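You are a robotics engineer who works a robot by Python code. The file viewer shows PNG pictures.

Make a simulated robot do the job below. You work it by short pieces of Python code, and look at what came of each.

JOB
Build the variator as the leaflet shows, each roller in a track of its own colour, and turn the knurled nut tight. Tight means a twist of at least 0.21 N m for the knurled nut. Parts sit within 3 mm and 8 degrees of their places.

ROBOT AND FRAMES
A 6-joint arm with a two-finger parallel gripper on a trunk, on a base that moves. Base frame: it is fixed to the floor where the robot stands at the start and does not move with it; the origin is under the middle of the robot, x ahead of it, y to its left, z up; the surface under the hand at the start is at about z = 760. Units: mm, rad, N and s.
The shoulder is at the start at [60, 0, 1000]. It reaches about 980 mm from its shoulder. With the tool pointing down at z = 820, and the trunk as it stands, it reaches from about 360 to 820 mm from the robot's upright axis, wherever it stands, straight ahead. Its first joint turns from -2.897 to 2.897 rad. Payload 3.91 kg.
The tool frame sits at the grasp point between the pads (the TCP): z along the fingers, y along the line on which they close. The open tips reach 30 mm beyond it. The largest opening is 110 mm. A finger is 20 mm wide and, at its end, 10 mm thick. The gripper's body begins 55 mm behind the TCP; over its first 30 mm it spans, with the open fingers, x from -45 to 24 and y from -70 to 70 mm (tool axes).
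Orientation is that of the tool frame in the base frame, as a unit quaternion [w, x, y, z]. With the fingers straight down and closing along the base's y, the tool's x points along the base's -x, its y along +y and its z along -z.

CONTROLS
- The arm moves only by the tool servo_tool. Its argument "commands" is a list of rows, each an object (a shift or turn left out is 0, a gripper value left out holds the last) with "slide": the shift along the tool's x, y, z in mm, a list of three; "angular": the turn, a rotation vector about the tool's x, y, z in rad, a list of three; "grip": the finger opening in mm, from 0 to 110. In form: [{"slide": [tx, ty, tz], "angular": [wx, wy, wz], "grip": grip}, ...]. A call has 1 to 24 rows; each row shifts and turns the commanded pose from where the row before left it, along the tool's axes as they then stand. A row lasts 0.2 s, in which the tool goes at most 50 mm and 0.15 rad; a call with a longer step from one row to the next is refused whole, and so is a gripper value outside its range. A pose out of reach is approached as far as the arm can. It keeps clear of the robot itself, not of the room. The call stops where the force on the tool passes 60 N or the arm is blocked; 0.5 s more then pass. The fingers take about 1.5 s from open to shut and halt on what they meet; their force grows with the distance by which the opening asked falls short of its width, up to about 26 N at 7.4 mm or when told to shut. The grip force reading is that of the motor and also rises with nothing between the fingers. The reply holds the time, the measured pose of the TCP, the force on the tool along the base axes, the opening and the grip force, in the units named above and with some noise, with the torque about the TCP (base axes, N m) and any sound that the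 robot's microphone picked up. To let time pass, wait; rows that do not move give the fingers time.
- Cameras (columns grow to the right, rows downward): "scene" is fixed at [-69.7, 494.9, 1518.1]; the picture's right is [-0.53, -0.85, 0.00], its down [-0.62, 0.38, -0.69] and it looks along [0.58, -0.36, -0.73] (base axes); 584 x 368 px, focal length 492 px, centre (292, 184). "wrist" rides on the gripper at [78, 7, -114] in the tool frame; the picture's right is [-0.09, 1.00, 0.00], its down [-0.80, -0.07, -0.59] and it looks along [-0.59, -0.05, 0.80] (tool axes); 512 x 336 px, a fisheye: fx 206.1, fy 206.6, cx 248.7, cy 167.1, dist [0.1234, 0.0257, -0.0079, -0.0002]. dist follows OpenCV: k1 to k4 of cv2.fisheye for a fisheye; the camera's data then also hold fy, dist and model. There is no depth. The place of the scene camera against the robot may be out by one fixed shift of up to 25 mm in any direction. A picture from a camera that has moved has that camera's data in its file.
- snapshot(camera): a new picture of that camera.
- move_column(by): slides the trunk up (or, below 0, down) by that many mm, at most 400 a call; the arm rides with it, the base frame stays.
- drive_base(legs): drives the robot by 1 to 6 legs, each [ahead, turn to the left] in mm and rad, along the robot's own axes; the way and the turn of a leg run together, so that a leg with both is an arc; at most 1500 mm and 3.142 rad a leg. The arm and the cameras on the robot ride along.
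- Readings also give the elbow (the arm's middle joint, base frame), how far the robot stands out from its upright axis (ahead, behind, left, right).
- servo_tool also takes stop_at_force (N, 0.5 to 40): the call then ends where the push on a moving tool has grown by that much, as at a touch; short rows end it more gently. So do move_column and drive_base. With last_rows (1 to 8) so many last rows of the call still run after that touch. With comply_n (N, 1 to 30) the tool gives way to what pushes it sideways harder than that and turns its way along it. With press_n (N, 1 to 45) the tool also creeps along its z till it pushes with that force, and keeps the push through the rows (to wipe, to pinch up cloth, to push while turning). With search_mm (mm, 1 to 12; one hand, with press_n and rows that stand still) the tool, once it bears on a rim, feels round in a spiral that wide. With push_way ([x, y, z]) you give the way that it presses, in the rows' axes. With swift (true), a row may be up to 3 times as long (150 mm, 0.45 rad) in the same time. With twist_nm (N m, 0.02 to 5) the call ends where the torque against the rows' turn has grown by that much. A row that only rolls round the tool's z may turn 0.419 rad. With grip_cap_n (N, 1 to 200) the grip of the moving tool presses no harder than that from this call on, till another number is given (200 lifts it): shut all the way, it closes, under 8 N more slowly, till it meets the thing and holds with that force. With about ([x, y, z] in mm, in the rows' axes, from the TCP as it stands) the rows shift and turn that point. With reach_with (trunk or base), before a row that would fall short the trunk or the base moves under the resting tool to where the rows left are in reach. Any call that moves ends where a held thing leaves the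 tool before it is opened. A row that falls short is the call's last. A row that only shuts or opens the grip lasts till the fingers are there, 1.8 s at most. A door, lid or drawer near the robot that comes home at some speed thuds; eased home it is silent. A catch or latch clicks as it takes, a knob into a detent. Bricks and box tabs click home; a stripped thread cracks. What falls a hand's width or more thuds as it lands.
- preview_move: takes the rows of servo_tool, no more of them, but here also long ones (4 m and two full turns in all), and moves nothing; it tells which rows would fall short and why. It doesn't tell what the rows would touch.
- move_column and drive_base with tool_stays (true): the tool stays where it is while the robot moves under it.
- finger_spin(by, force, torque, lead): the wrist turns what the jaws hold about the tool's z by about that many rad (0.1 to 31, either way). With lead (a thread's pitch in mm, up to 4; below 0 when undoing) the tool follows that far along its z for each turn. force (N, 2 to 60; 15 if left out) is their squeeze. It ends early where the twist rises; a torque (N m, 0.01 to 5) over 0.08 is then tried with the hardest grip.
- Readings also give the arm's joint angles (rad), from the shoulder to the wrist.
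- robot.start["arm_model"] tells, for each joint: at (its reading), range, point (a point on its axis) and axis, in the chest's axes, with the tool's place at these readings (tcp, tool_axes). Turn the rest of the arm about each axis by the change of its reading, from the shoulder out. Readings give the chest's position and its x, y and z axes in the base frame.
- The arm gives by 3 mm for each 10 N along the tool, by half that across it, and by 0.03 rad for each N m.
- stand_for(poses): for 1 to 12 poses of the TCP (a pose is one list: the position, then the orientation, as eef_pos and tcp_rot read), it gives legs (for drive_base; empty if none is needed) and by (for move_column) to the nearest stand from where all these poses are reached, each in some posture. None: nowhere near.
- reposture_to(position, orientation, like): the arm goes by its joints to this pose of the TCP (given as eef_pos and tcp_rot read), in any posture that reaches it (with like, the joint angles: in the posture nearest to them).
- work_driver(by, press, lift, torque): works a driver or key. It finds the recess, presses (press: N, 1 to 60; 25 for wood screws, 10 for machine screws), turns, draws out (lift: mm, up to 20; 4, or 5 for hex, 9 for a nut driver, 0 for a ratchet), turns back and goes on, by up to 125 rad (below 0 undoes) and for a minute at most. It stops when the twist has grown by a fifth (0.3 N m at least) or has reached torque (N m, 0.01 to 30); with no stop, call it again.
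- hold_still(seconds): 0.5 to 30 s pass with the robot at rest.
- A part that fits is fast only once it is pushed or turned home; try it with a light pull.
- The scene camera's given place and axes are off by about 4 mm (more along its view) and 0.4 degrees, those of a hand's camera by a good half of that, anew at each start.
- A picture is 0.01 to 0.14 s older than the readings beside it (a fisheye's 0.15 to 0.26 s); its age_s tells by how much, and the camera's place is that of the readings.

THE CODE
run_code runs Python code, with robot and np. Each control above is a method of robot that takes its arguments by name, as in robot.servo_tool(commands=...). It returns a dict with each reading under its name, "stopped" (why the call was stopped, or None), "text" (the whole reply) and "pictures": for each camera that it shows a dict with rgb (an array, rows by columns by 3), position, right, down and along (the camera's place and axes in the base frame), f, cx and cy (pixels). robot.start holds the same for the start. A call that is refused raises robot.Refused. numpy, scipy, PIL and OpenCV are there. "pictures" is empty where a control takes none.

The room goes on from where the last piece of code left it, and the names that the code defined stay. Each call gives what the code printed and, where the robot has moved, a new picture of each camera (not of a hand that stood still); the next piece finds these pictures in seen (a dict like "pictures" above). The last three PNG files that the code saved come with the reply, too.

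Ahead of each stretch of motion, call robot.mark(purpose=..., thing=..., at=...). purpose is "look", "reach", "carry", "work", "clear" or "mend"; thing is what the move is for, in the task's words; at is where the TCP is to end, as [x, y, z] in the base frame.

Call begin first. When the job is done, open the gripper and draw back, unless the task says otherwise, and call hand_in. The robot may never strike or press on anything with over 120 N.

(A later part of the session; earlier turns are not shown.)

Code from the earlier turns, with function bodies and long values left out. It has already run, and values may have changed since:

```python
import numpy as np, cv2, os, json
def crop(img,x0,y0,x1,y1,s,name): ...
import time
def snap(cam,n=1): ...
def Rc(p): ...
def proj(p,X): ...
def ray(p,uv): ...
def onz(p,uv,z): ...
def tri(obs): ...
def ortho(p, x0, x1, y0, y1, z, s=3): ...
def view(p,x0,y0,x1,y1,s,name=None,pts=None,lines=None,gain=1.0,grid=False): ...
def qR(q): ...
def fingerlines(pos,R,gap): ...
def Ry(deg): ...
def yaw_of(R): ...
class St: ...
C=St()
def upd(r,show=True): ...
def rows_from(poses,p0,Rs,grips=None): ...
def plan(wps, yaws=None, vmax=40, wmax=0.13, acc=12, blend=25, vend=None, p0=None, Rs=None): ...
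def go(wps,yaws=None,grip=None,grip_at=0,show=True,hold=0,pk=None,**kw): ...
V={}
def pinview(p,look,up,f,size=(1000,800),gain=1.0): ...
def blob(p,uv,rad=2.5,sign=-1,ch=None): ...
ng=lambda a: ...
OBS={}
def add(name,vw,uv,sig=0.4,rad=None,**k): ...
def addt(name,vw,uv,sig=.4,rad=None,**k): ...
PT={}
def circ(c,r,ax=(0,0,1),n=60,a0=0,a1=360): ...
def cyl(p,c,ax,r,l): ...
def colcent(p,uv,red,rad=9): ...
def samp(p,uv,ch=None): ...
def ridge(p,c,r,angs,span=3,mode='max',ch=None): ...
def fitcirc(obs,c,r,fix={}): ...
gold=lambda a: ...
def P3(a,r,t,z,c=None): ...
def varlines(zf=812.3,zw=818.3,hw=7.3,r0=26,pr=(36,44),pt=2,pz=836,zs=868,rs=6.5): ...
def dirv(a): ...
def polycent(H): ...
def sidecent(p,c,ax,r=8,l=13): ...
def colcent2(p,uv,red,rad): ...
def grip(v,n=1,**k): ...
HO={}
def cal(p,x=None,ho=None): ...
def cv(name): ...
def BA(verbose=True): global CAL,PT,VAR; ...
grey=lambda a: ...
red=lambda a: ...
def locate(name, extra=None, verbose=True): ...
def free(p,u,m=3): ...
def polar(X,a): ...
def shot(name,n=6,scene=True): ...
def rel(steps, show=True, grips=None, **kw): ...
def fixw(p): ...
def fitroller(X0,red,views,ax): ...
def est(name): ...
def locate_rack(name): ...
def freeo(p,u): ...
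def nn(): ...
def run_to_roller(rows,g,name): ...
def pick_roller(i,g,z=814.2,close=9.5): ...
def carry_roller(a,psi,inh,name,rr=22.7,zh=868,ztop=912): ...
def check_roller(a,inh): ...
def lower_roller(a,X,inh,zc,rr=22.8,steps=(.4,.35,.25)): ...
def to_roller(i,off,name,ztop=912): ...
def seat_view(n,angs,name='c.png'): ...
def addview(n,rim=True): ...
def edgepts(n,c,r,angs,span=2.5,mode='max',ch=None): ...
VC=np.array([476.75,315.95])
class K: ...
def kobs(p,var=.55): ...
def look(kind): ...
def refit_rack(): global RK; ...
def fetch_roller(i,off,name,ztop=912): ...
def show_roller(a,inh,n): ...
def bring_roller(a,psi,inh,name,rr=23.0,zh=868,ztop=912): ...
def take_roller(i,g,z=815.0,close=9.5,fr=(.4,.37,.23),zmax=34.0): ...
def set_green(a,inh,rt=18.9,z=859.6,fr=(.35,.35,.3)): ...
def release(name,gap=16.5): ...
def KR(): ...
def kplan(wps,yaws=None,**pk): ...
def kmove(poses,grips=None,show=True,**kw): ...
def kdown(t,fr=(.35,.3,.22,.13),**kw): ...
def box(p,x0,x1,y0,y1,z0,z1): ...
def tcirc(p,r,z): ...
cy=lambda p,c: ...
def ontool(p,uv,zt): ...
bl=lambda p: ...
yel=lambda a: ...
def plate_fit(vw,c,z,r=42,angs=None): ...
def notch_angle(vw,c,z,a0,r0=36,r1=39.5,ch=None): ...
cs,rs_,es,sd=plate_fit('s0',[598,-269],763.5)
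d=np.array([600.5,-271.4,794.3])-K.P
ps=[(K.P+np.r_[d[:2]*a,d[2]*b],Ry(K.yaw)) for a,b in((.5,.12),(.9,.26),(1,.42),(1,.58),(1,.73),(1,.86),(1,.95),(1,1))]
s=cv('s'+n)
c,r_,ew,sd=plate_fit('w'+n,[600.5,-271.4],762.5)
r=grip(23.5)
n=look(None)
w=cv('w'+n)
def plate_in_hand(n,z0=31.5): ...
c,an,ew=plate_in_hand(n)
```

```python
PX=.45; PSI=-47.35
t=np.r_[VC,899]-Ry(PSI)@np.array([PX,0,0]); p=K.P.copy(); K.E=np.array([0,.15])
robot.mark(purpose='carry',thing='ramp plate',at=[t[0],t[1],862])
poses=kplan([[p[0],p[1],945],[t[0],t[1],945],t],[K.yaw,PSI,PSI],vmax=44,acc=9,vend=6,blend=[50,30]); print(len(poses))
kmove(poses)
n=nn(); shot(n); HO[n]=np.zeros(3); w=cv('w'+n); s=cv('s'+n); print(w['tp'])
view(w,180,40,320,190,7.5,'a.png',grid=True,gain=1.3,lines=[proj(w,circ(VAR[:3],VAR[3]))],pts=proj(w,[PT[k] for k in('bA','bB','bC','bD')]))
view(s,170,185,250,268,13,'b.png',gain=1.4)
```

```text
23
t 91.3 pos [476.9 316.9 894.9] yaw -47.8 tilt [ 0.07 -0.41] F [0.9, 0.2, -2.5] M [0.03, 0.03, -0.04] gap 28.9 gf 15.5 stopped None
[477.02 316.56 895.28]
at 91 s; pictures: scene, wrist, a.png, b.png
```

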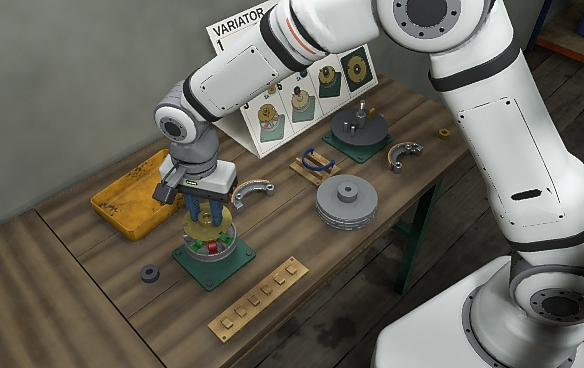

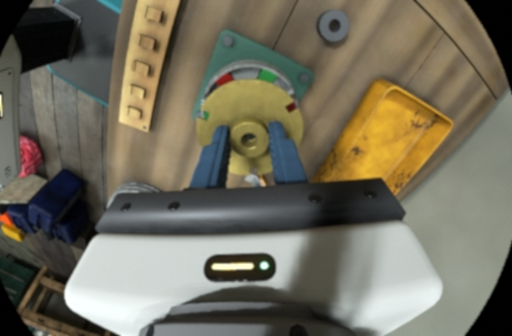

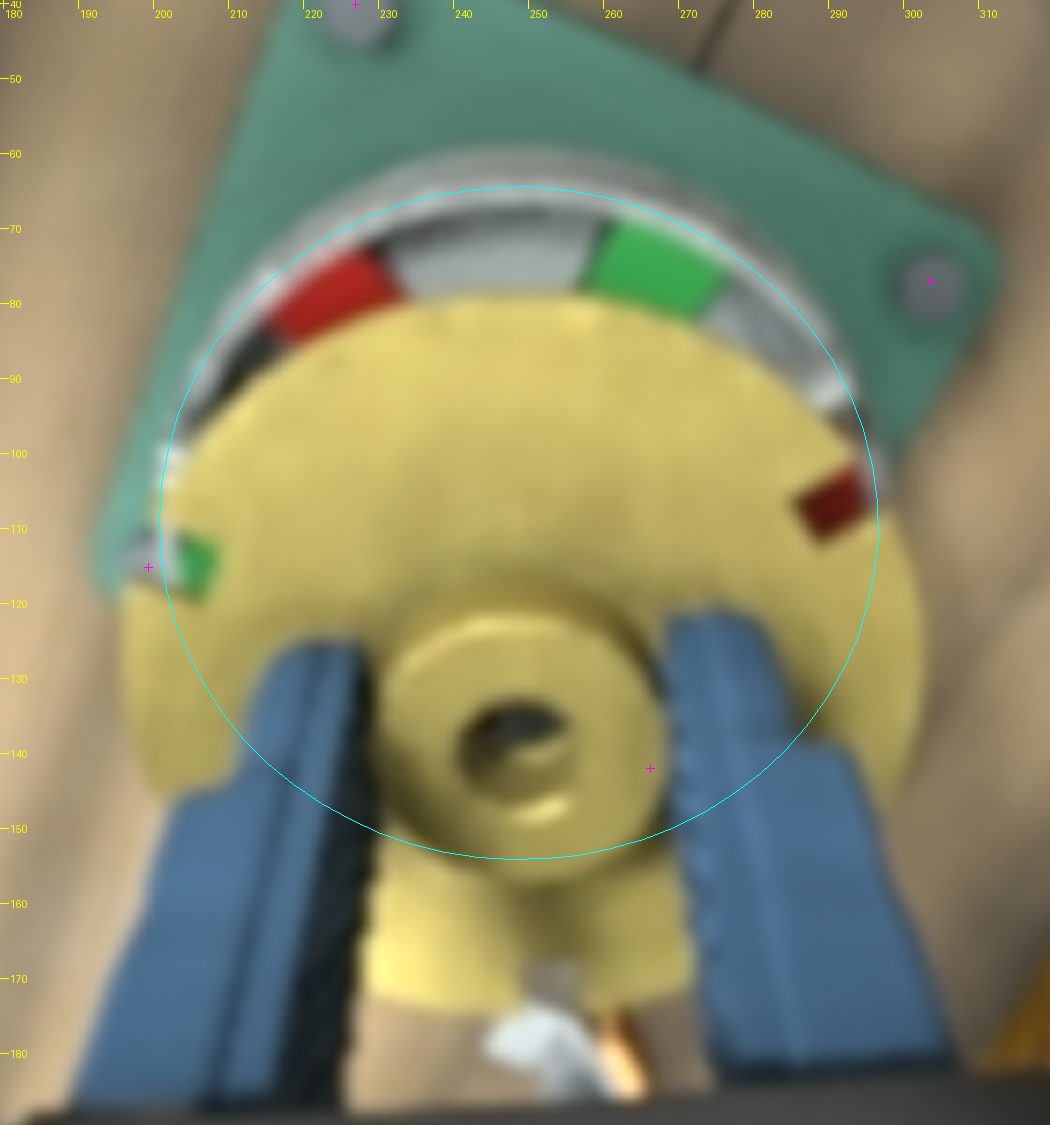

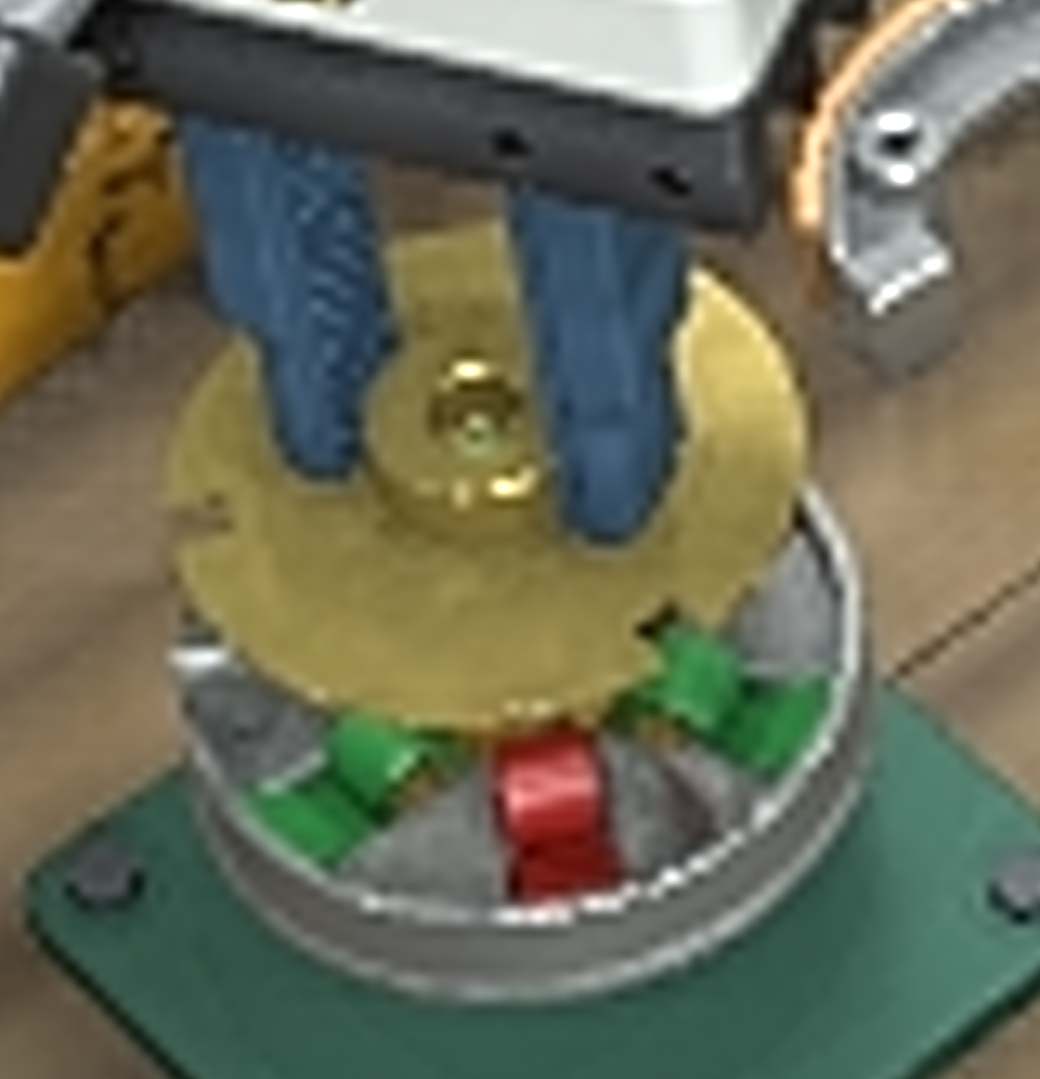

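```python
_free=free; MASK=[None]
def free2(p,u,m=3):
    if not _free(p,u,m): return False
    if MASK[0] is not None:
        H=cv2.convexHull(proj(cal(p),p['tp']+MASK[0]@p['tR'].T).astype(np.float32))
        if cv2.pointPolygonTest(H,(float(u[0]),float(u[1])),True)>-m: return False
    return True
def locate_masked(n,mask):
    global free
    MASK[0]=mask; free=free2
    try: ho,e=locate(n)
    finally: free=_free
    C.e=e; est(n); return ho
PM=circ([PX,0,31.1],42)
locate_masked(n,PM); K.v=4; kobs(C.pos); print(C.pos,K.P)
c,an,ew=plate_in_hand(n); print('plate - shaft',c[:2]-VC,c[2])
K.E=np.array([0,-.3]); K.yaw=-47.5
w=cv('w'+n); s=cv('s'+n)
view(s,170,185,250,268,13,'b.png',gain=1.4,lines=[proj(s,circ(c,42)),proj(s,circ(c+[0,0,11.5],6.4))])
```

```text
hand offset [-0.32  0.06 -0.07] n 11 4 rms 0.4006515291728401
[476.7  316.61 895.21] [476.74 316.49 895.67]
plate in tool [ 0.68  0.14 30.41] sd 0.45 notches vs yaw [0.69 0.16 0.24]
plate - shaft [-0.36  1.04] 864.7970820018105
at 91 s; pictures: b.png
```

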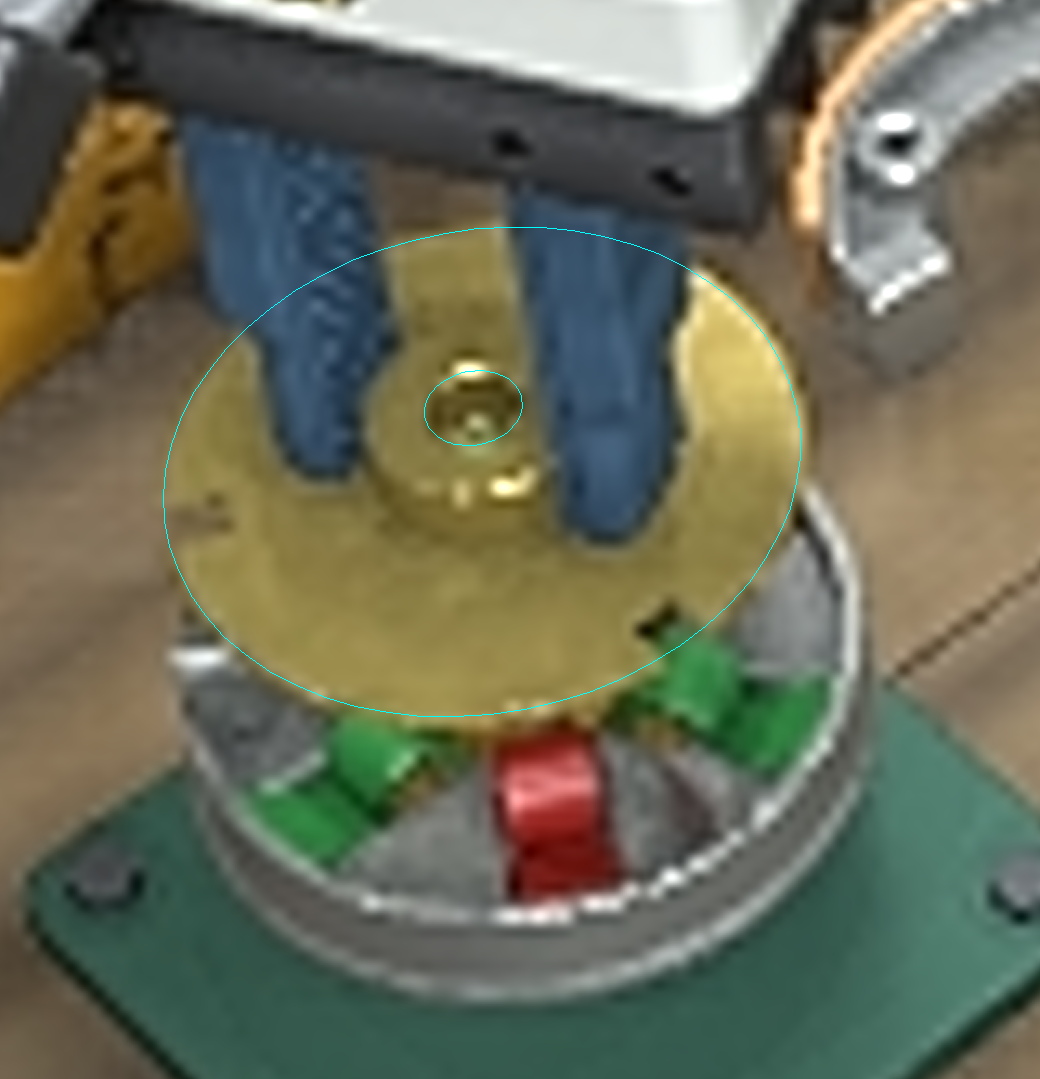

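```python
t=np.r_[VC,872.5]-Ry(PSI)@np.array([.45,0,0])+[-.1,.1,0]; print(t,K.P)
d=t-K.P; fr=np.cumsum([2.5,2.5,3,4,4,3.5,2.5,1.2]); fr/=fr[-1]
ps=[(K.P+np.r_[d[:2],d[2]*f],Ry(PSI)) for f in fr]
r=kmove(ps,stop_at_force=6)
n=nn(); shot(n); locate_masked(n,PM); kobs(C.pos); print(C.pos,K.P)
c,an,ew=plate_in_hand(n); print('plate - shaft',c[:2]-VC,c[2])
w=cv('w'+n); s=cv('s'+n)
LP=[l for l in varlines(pr=(36,45),pz=836.3)][18:24][1::2]
view(w,180,60,320,190,8,'a.png',grid=True,gain=1.3,lines=[proj(w,l) for l in LP])
view(s,175,200,245,268,14,'b.png',gain=1.4)
```

```text
[476.95 315.72 872.5 ] [476.74 316.49 895.67]
t 93.3 pos [478.4 316.7 872.6] yaw -47.2 tilt [-0.11  0.05] F [0.1, -2.9, -2.1] M [-0.1, -0.03, -0.01] gap 28.9 gf 16.1 stopped None
hand offset [-0.87 -0.14 -1.85] n 11 4 rms 0.862048433742749
[477.04 316.05 870.99] [477.   315.88 871.77]
plate in tool [ 0.76  0.14 30.56] sd 0.77 notches vs yaw [ 0.53  0.19 -0.12]
plate - shaft [-0.2  0.8] 840.4342941058634
at 93 s; pictures: scene, wrist, a.png, b.png
```

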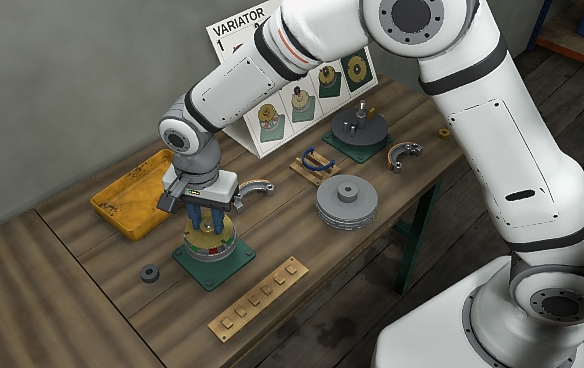

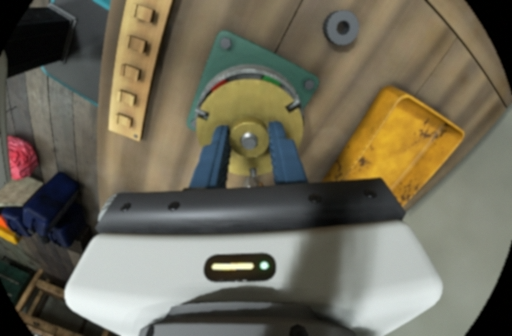

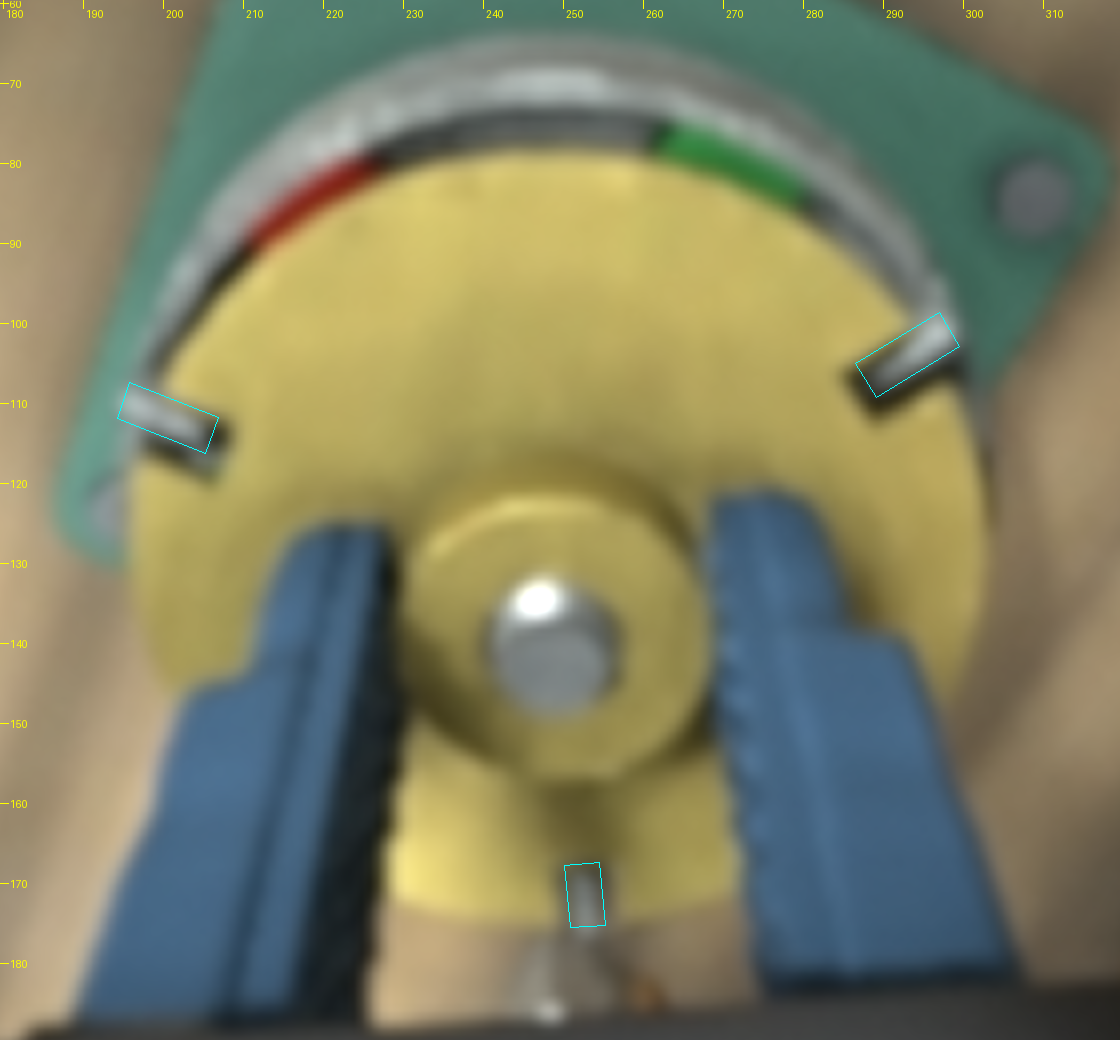

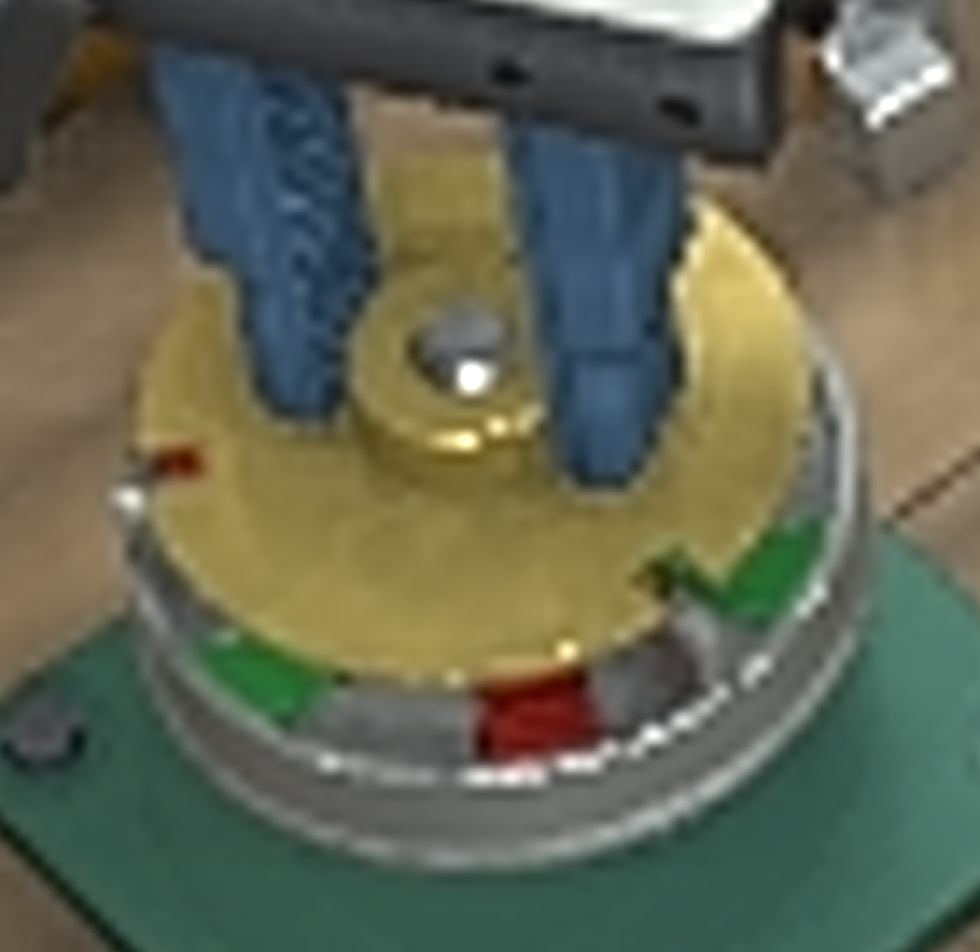

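```python
r=kdown(K.P+[0,-.4,-13.5],fr=np.array([2,2,2,1.5,1.5,1.5,1.5,1.5])/13.5,stop_at_force=5)
n=nn(); shot(n); locate_masked(n,PM); print(C.pos,K.P)
c,an,ew=plate_in_hand(n); print('plate - shaft',c[:2]-VC,c[2])
w=cv('w'+n); s=cv('s'+n)
view(w,180,60,320,190,8,'a.png',grid=True,gain=1.3,lines=[proj(w,l) for l in LP])
view(s,175,200,245,268,14,'b.png',gain=1.4)
```

```text
t 95.2 pos [478.7 315.  863.6] yaw -47.3 tilt [-0.06  0.15] F [-0.5, -0.1, -1.4] M [0.0, 0.02, 0.04] gap 28.9 gf 15.9 stopped stopped in row 7: the force on the tool changed by as much as was asked; the commanded pose now lies on the row's line, as far along as the tool got
time_s: 95.2
eef_pos: [478.7, 315.0, 863.6]
tcp_rot: [-0.001, 0.401, 0.916, 0.001]
ft_force: [-0.5, -0.1, -1.4]
moment: [0.0, 0.02, 0.04]
finger_gap: 28.9
gripper_force: 15.9
joint angles: [-0.646, 0.565, 0.0, 1.84, 0.005, 0.735, 1.464]
elbow: [258.7, 148.5, 1319.4]
joints allow a turn about the tool's z of: [1.396, -4.363]
trunk travel left (down, up): [-425.0, 185.0]
robot x, y, heading: [1.1, -1.0, 0.004]
stands out: [538.0, 260.0, 402.0, 263.0]
chest position: [0.6, -0.6, 999.5]
chest axes: [[1.0, 0.0, -0.0002], [0.0, 1.0, -0.0001], [0.0002, 0.0001, 1.0]]
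stopped in row 7: the force on the tool changed by as much as was asked; the commanded pose now lies on the row's line, as far along as the tool got
hand offset [-0.69  0.74 -1.49] n 13 4 rms 1.1032982561630762
[477.47 315.06 862.08] [477.   315.48 863.6 ]
plate in tool [ 0.75  0.21 30.94] sd 0.73 notches vs yaw [-0.52  1.03  0.17]
plate - shaft [ 0.31 -0.09] 831.1515904515892
at 95 s; pictures: scene, wrist, a.png, b.png
```

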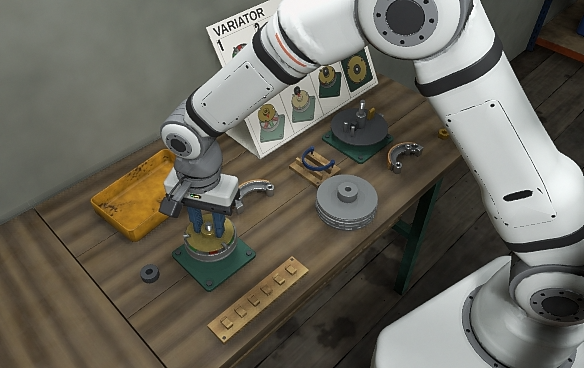

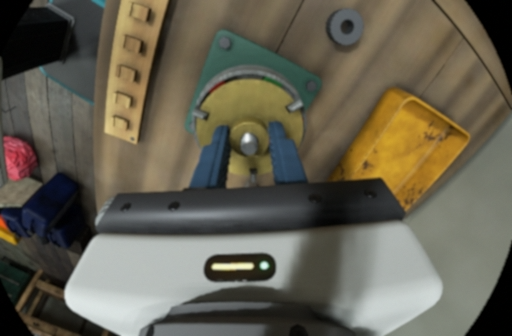

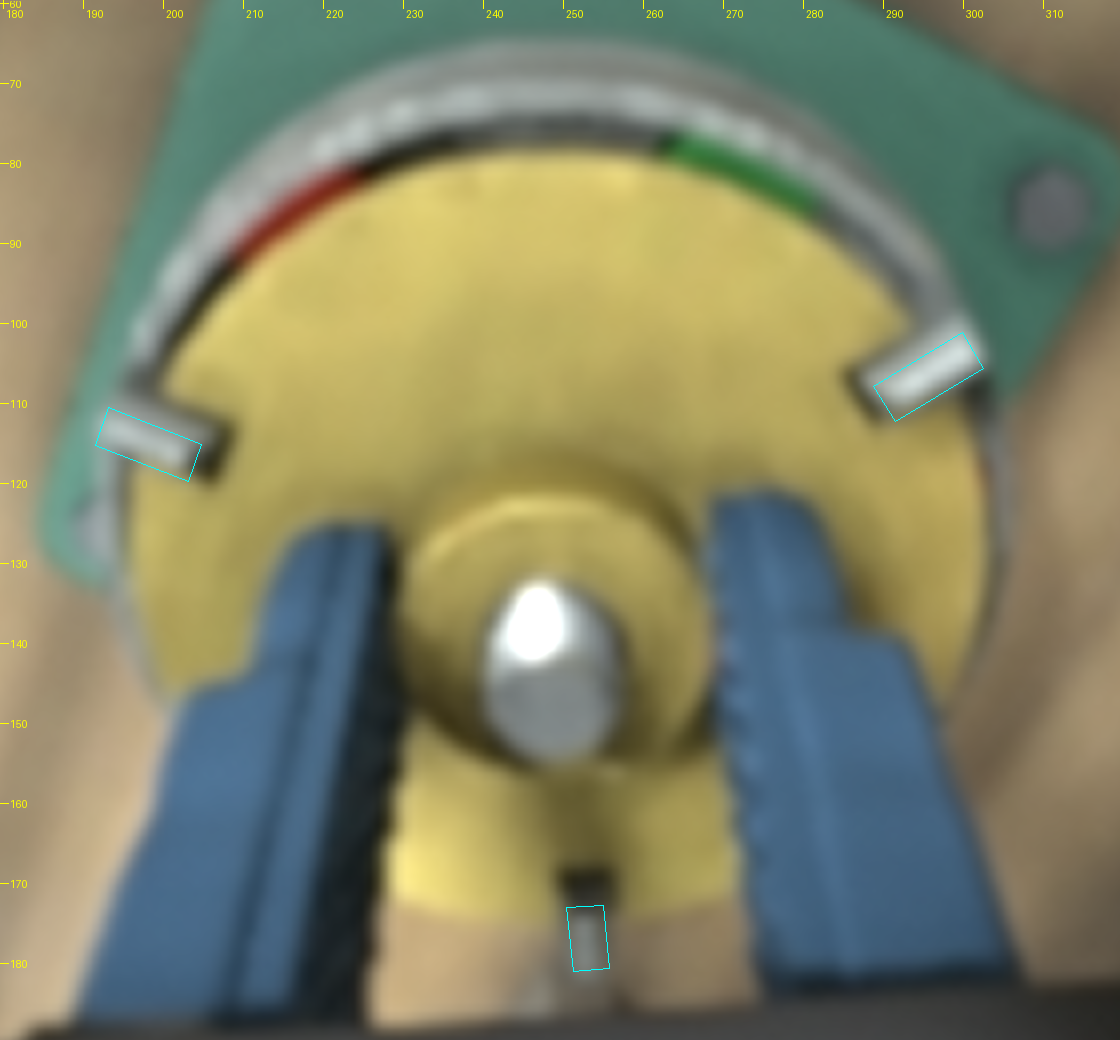

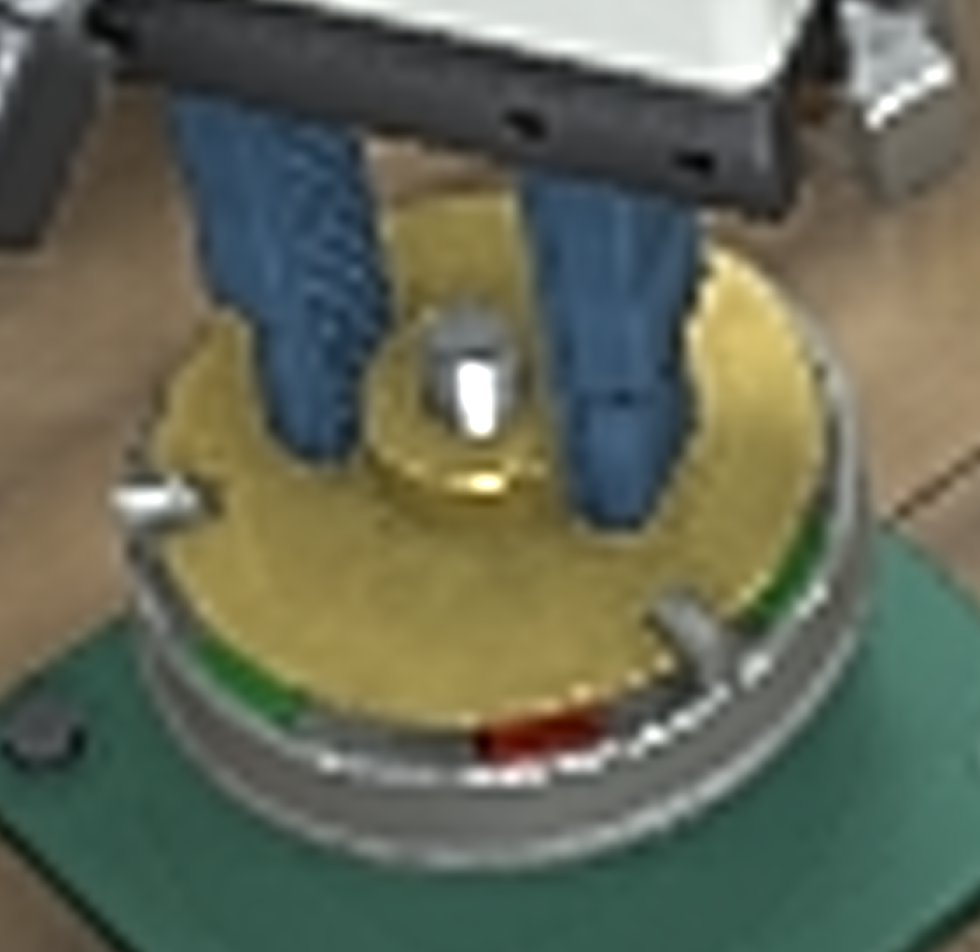

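```python
K.P=np.array([477.2,315.3,863.0]); K.E=np.array([-.03,.0])
robot.mark(purpose='clear',thing='ramp plate',at=K.P.tolist())
r=grip(37)
N=PT['nut'].copy(); p=K.P.copy()
poses=kplan([[p[0],p[1],912],[N[0],N[1],895],[N[0],N[1],826]],[K.yaw+8,40,50],vmax=34,wmax=.145,acc=9,vend=7,blend=[16,35])
gr=[None]*len(poses); gr[3]=48
print(np.array([np.r_[q,yaw_of(Q)] for q,Q in poses]))
robot.mark(purpose='reach',thing='knurled nut',at=[N[0],N[1],792.5])
kmove(poses,gr); n=look(None); w=cv('w'+n); s=cv('s'+n)
nl=lambda p,c:cyl(p,[c[0],c[1],767],[0,0,1],16,14)
view(w,200,80,300,170,11,'a.png',grid=True,gain=1.5,lines=nl(w,N))
view(s,120,230,180,295,15,'b.png',grid=True,gain=1.5,lines=nl(s,N)+[proj(s,l) for l in fingerlines(C.pos,C.R,48.5)])
view(s,175,200,245,268,14,'c.png',gain=1.3,lines=[proj(s,circ([*VC,831.2],42)),proj(s,circ([*VC,843],15)),proj(s,circ([*VC,855.5],5.5))])
```

```text
t 96.0 pos [478.4 315.5 862.3] yaw -47.3 tilt [-0.06  0.15] F [-0.1, -0.2, -0.7] M [0.01, -0.01, -0.01] gap 37.1 gf 0.2 stopped None
[[477.2  315.3  871.91 -45.83]
 [477.2  315.3  889.72 -42.92]
 [477.88 319.55 907.72 -37.04]
 [479.7  330.95 909.76 -28.82]
 [481.67 343.24 907.99 -20.6 ]
 [483.63 355.53 906.23 -12.38]
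 [485.59 367.82 904.47  -4.16]
 [487.56 380.11 902.71   4.06]
 [489.52 392.41 900.94  12.28]
 [491.48 404.65 898.98  20.5 ]
 [493.35 416.37 894.65  28.72]
 [495.05 426.98 885.33  36.94]
 [496.08 433.4  867.54  43.69]
 [496.15 433.85 846.78  46.99]
 [496.15 433.85 832.93  49.  ]
 [496.15 433.85 826.    50.  ]]
t 99.6 pos [496.7 433.9 827.3] yaw 50.1 tilt [-0.15  0.06] F [0.6, 0.0, 0.9] M [-0.01, 0.01, 0.0] gap 48.1 gf 0.0 stopped None
view 52 real [496.36 433.82 826.59] aim [496.28 433.83 826.37]
at 100 s; pictures: scene, wrist, a.png, b.png, c.png
```

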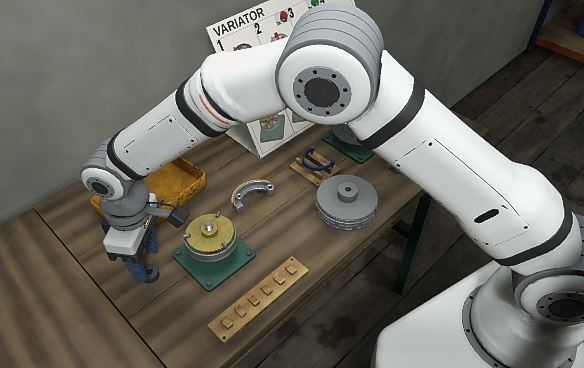

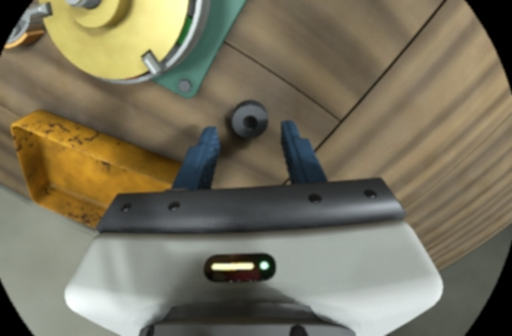

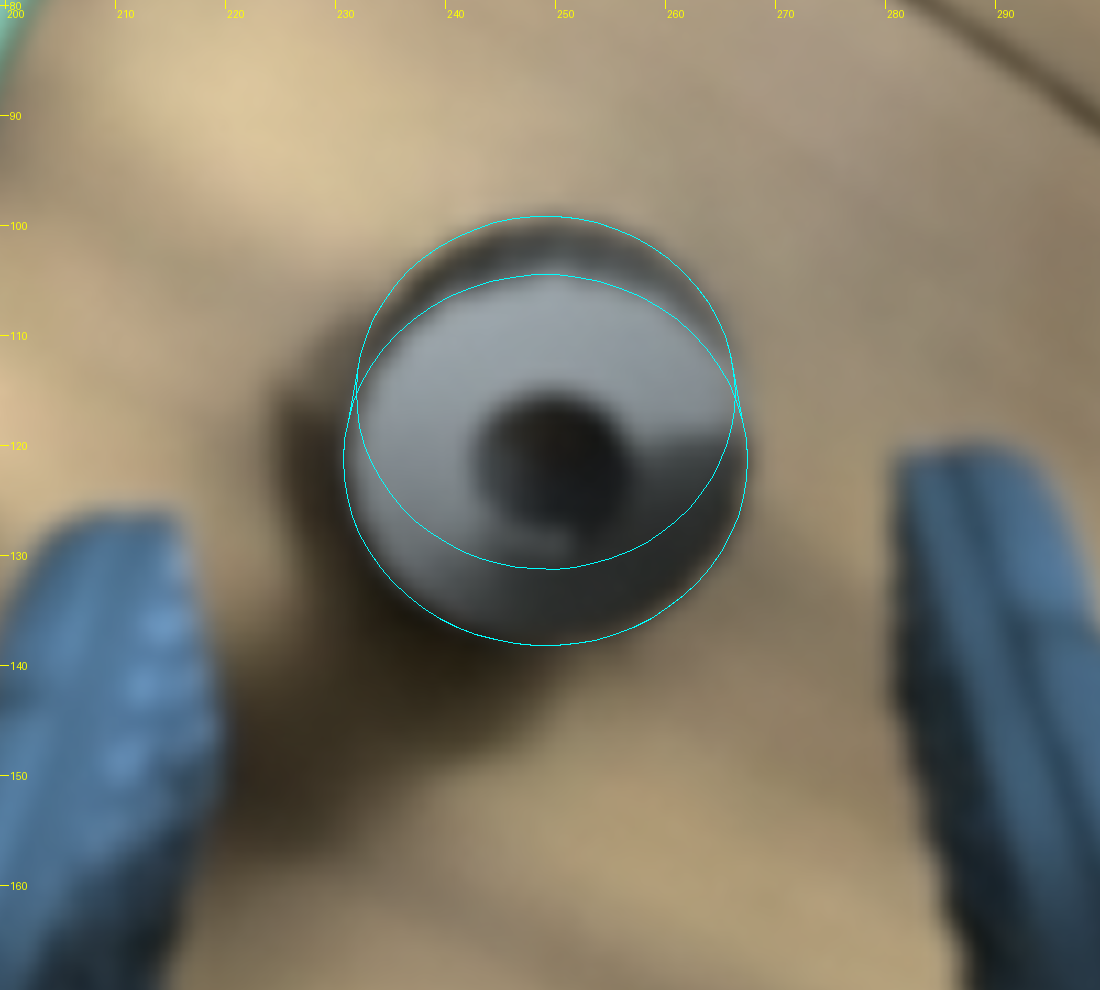

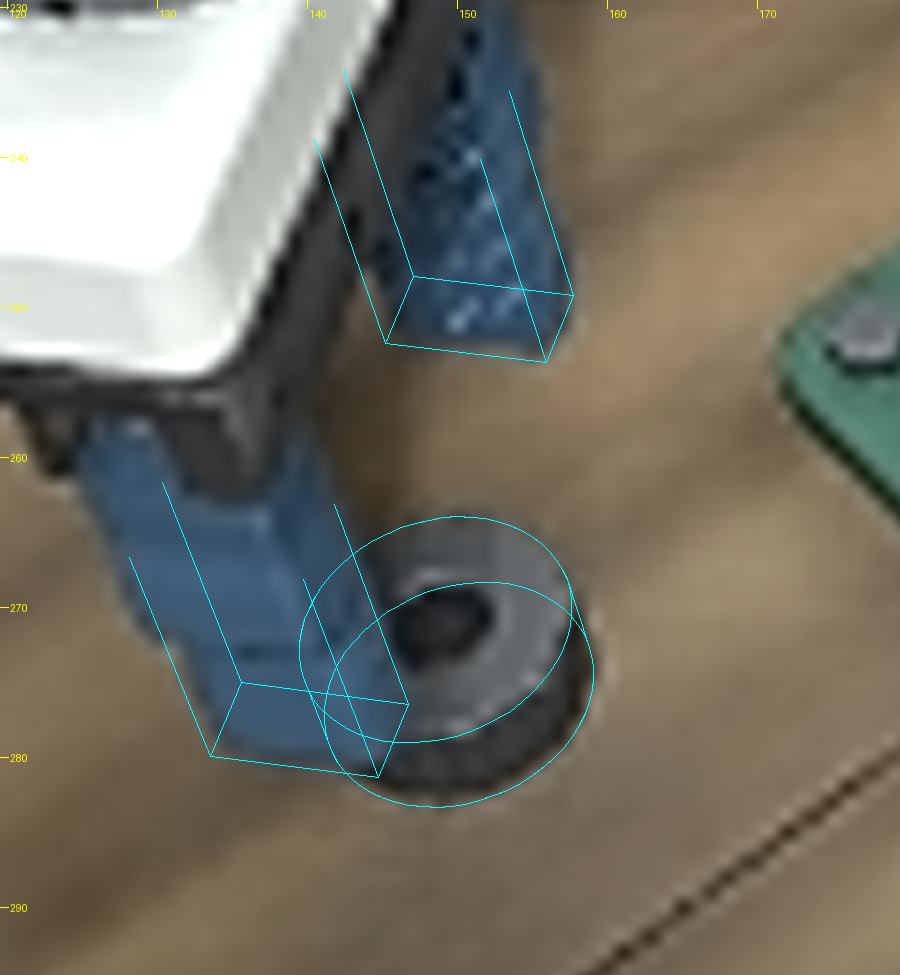

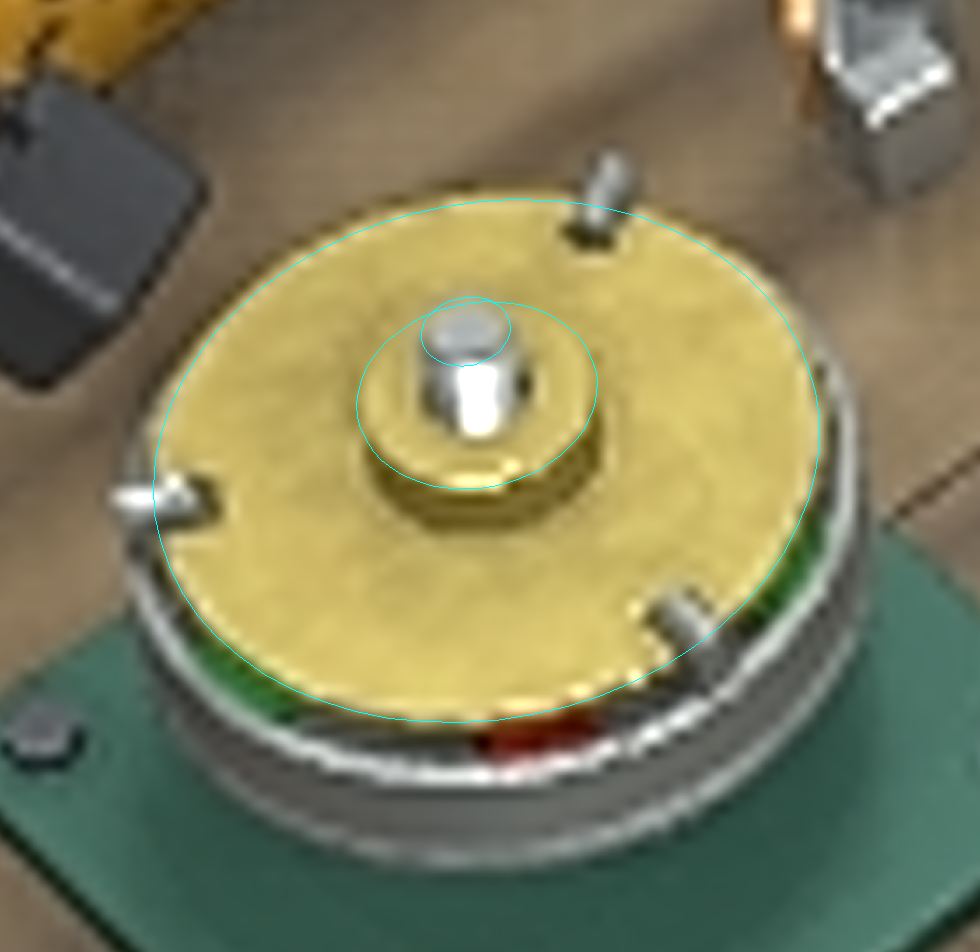

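```python
Nw=onz(w,(249.7,121.7),773)[0]; print(Nw)
r=kdown([Nw[0],Nw[1],792.3],fr=np.array([6,7,7,6,4,2.5,1.5])/34,stop_at_force=4)
if not r['stopped']:
    r=grip(25); time.sleep(.3)
n=look(None); w=cv('w'+n); s=cv('s'+n)
zt=C.pos[2]-773
hole=blob(w,proj(w,C.pos+w['tR']@[0,0,zt])[0],11); print(hole,zt,ontool(w,hole,zt))
view(w,205,95,295,180,11,'a.png',grid=True,gain=1.9,lines=nl(w,C.pos)+[proj(w,l) for l in fingerlines(C.pos,w['tR'],31.5)])
view(s,120,235,180,295,15,'b.png',grid=True,gain=1.6,lines=nl(s,C.pos)+[proj(s,l) for l in fingerlines(C.pos,C.R,31.5)])
```

```text
[495.84 434.26 773.  ]
t 101.6 pos [496.1 433.7 793.4] yaw 50.1 tilt [-0.15  0.06] F [0.2, 0.7, -0.2] M [-0.03, 0.0, 0.0] gap 48.1 gf 0.0 stopped None
t 102.8 pos [496.3 433.7 793.2] yaw 50.1 tilt [-0.15  0.06] F [-0.1, -0.1, 0.8] M [0.03, 0.02, 0.01] gap 31.0 gf 21.2 stopped None
view 53 real [496.43 433.99 793.23] aim [496.08 434.15 792.68]
[250.31 140.63] 20.230453958407907 [-0.3   1.06 20.23]
at 103 s; pictures: scene, wrist, a.png, b.png
```

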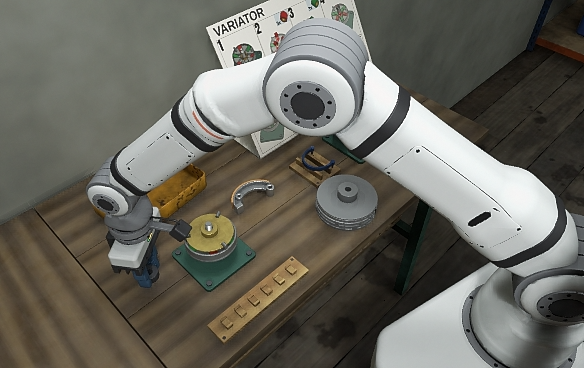

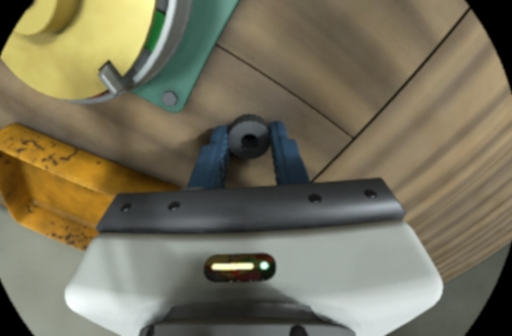

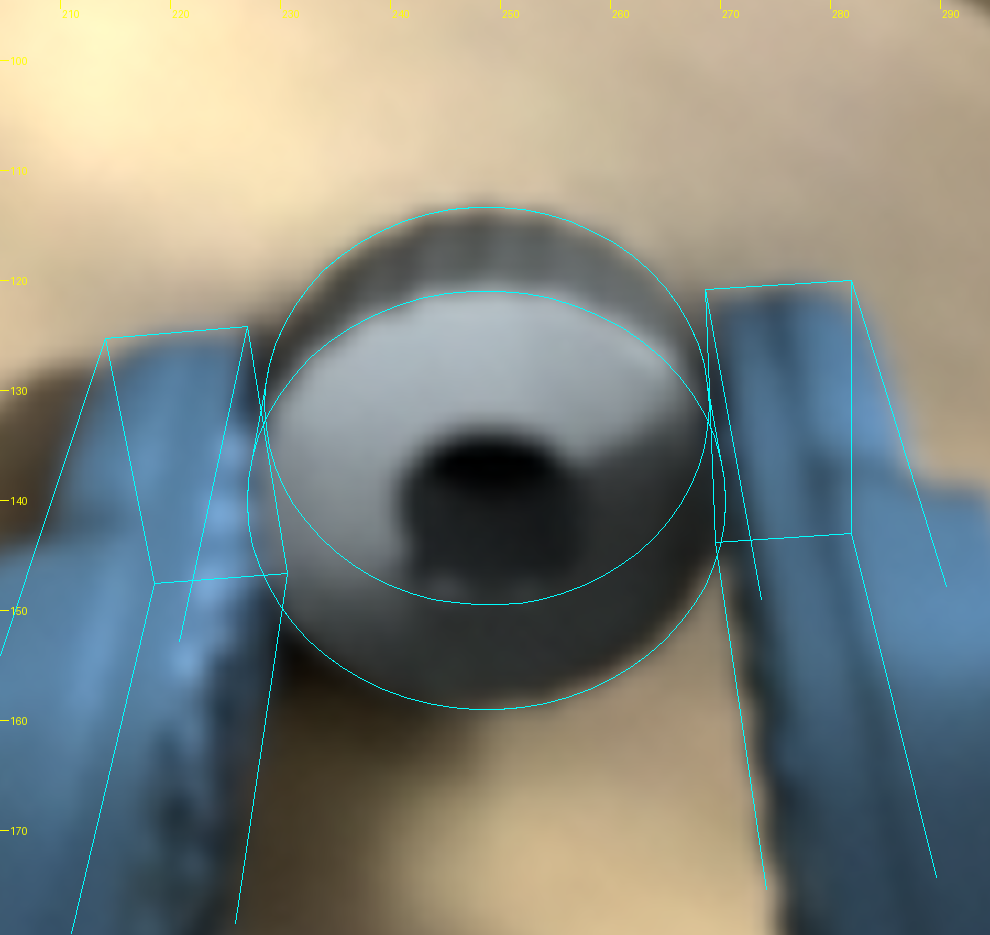

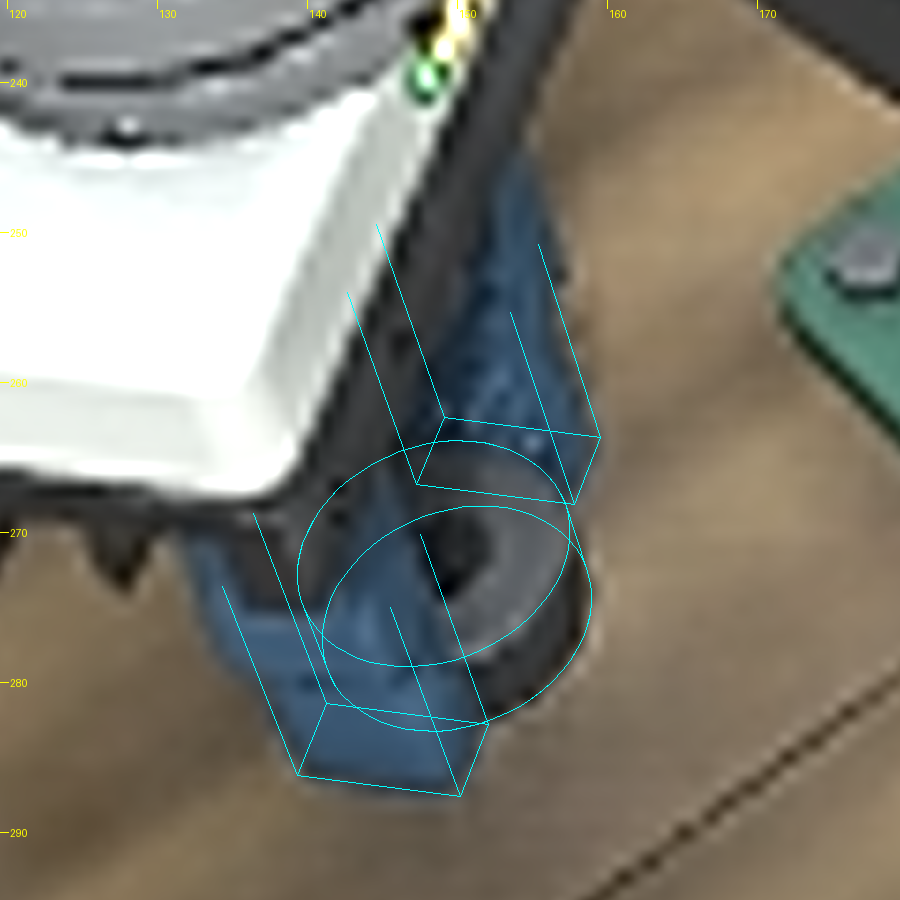

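```python
p=K.P.copy(); t=np.r_[VC,894]
robot.mark(purpose='carry',thing='knurled nut',at=[t[0],t[1],887])
poses=kplan([[p[0],p[1],905],[t[0],t[1],915],t],[85,155,160],vmax=34,wmax=.147,acc=10,vend=6,blend=[35,12]); print(len(poses))
print(robot.preview_move(commands=rows_from(poses,K.P,KR()))['text'])
r=kmove(poses); print([l for l in r['text'].split('\n') if 'joint' in l])
n=nn(); shot(n); NM=np.vstack([circ([0,0,20],16),circ([0,0,32.5],16)])
locate_masked(n,NM); kobs(C.pos); print(C.pos,K.P)
w=cv('w'+n); s=cv('s'+n)
c,r_,ew,sd=plate_fit('w'+n,VC,831.2,angs=[a for a in range(0,360,4) if abs((a+47+60)%120-60)>9 and abs((a-340+180)%360-180)<110]); print('plate',c,r_,sd)
nc=C.pos+w['tR']@[0,0,26.3]; print('nut - shaft',nc[:2]-VC)
nl2=lambda p:cyl(p,nc,w['tR'][:,2],16,12.6)+[proj(p,circ([*VC,855],5.5)),proj(p,circ([*VC,831.2],42))]
view(w,185,55,315,175,8,'a.png',grid=True,gain=1.3,lines=nl2(w),pts=C.e)
view(s,180,195,240,255,16,'b.png',grid=True,gain=1.4,lines=nl2(s))
```

```text
17
every row is in reach
t 106.5 pos [478.7 315.8 895. ] yaw 160.0 tilt [ 0. -0.] F [-0.9, -0.5, -1.5] M [0.03, 0.02, -0.01] gap 31.0 gf 20.3 stopped None
['joint angles: [-0.648, 0.517, 0.0, 1.819, 0.002, 0.806, -2.145]', "joints allow a turn about the tool's z of: [5.061, -0.873]"]
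hand offset [-1.09  0.34  0.06] n 17 3 rms 0.42972242329671595
[476.51 316.14 894.92] [476.61 316.06 894.53]
plate [477.66 315.25 831.2 ] 42.088786065055764 0.3364344398732826
nut - shaft [-0.26  0.18]
at 107 s; pictures: scene, wrist, a.png, b.png
```

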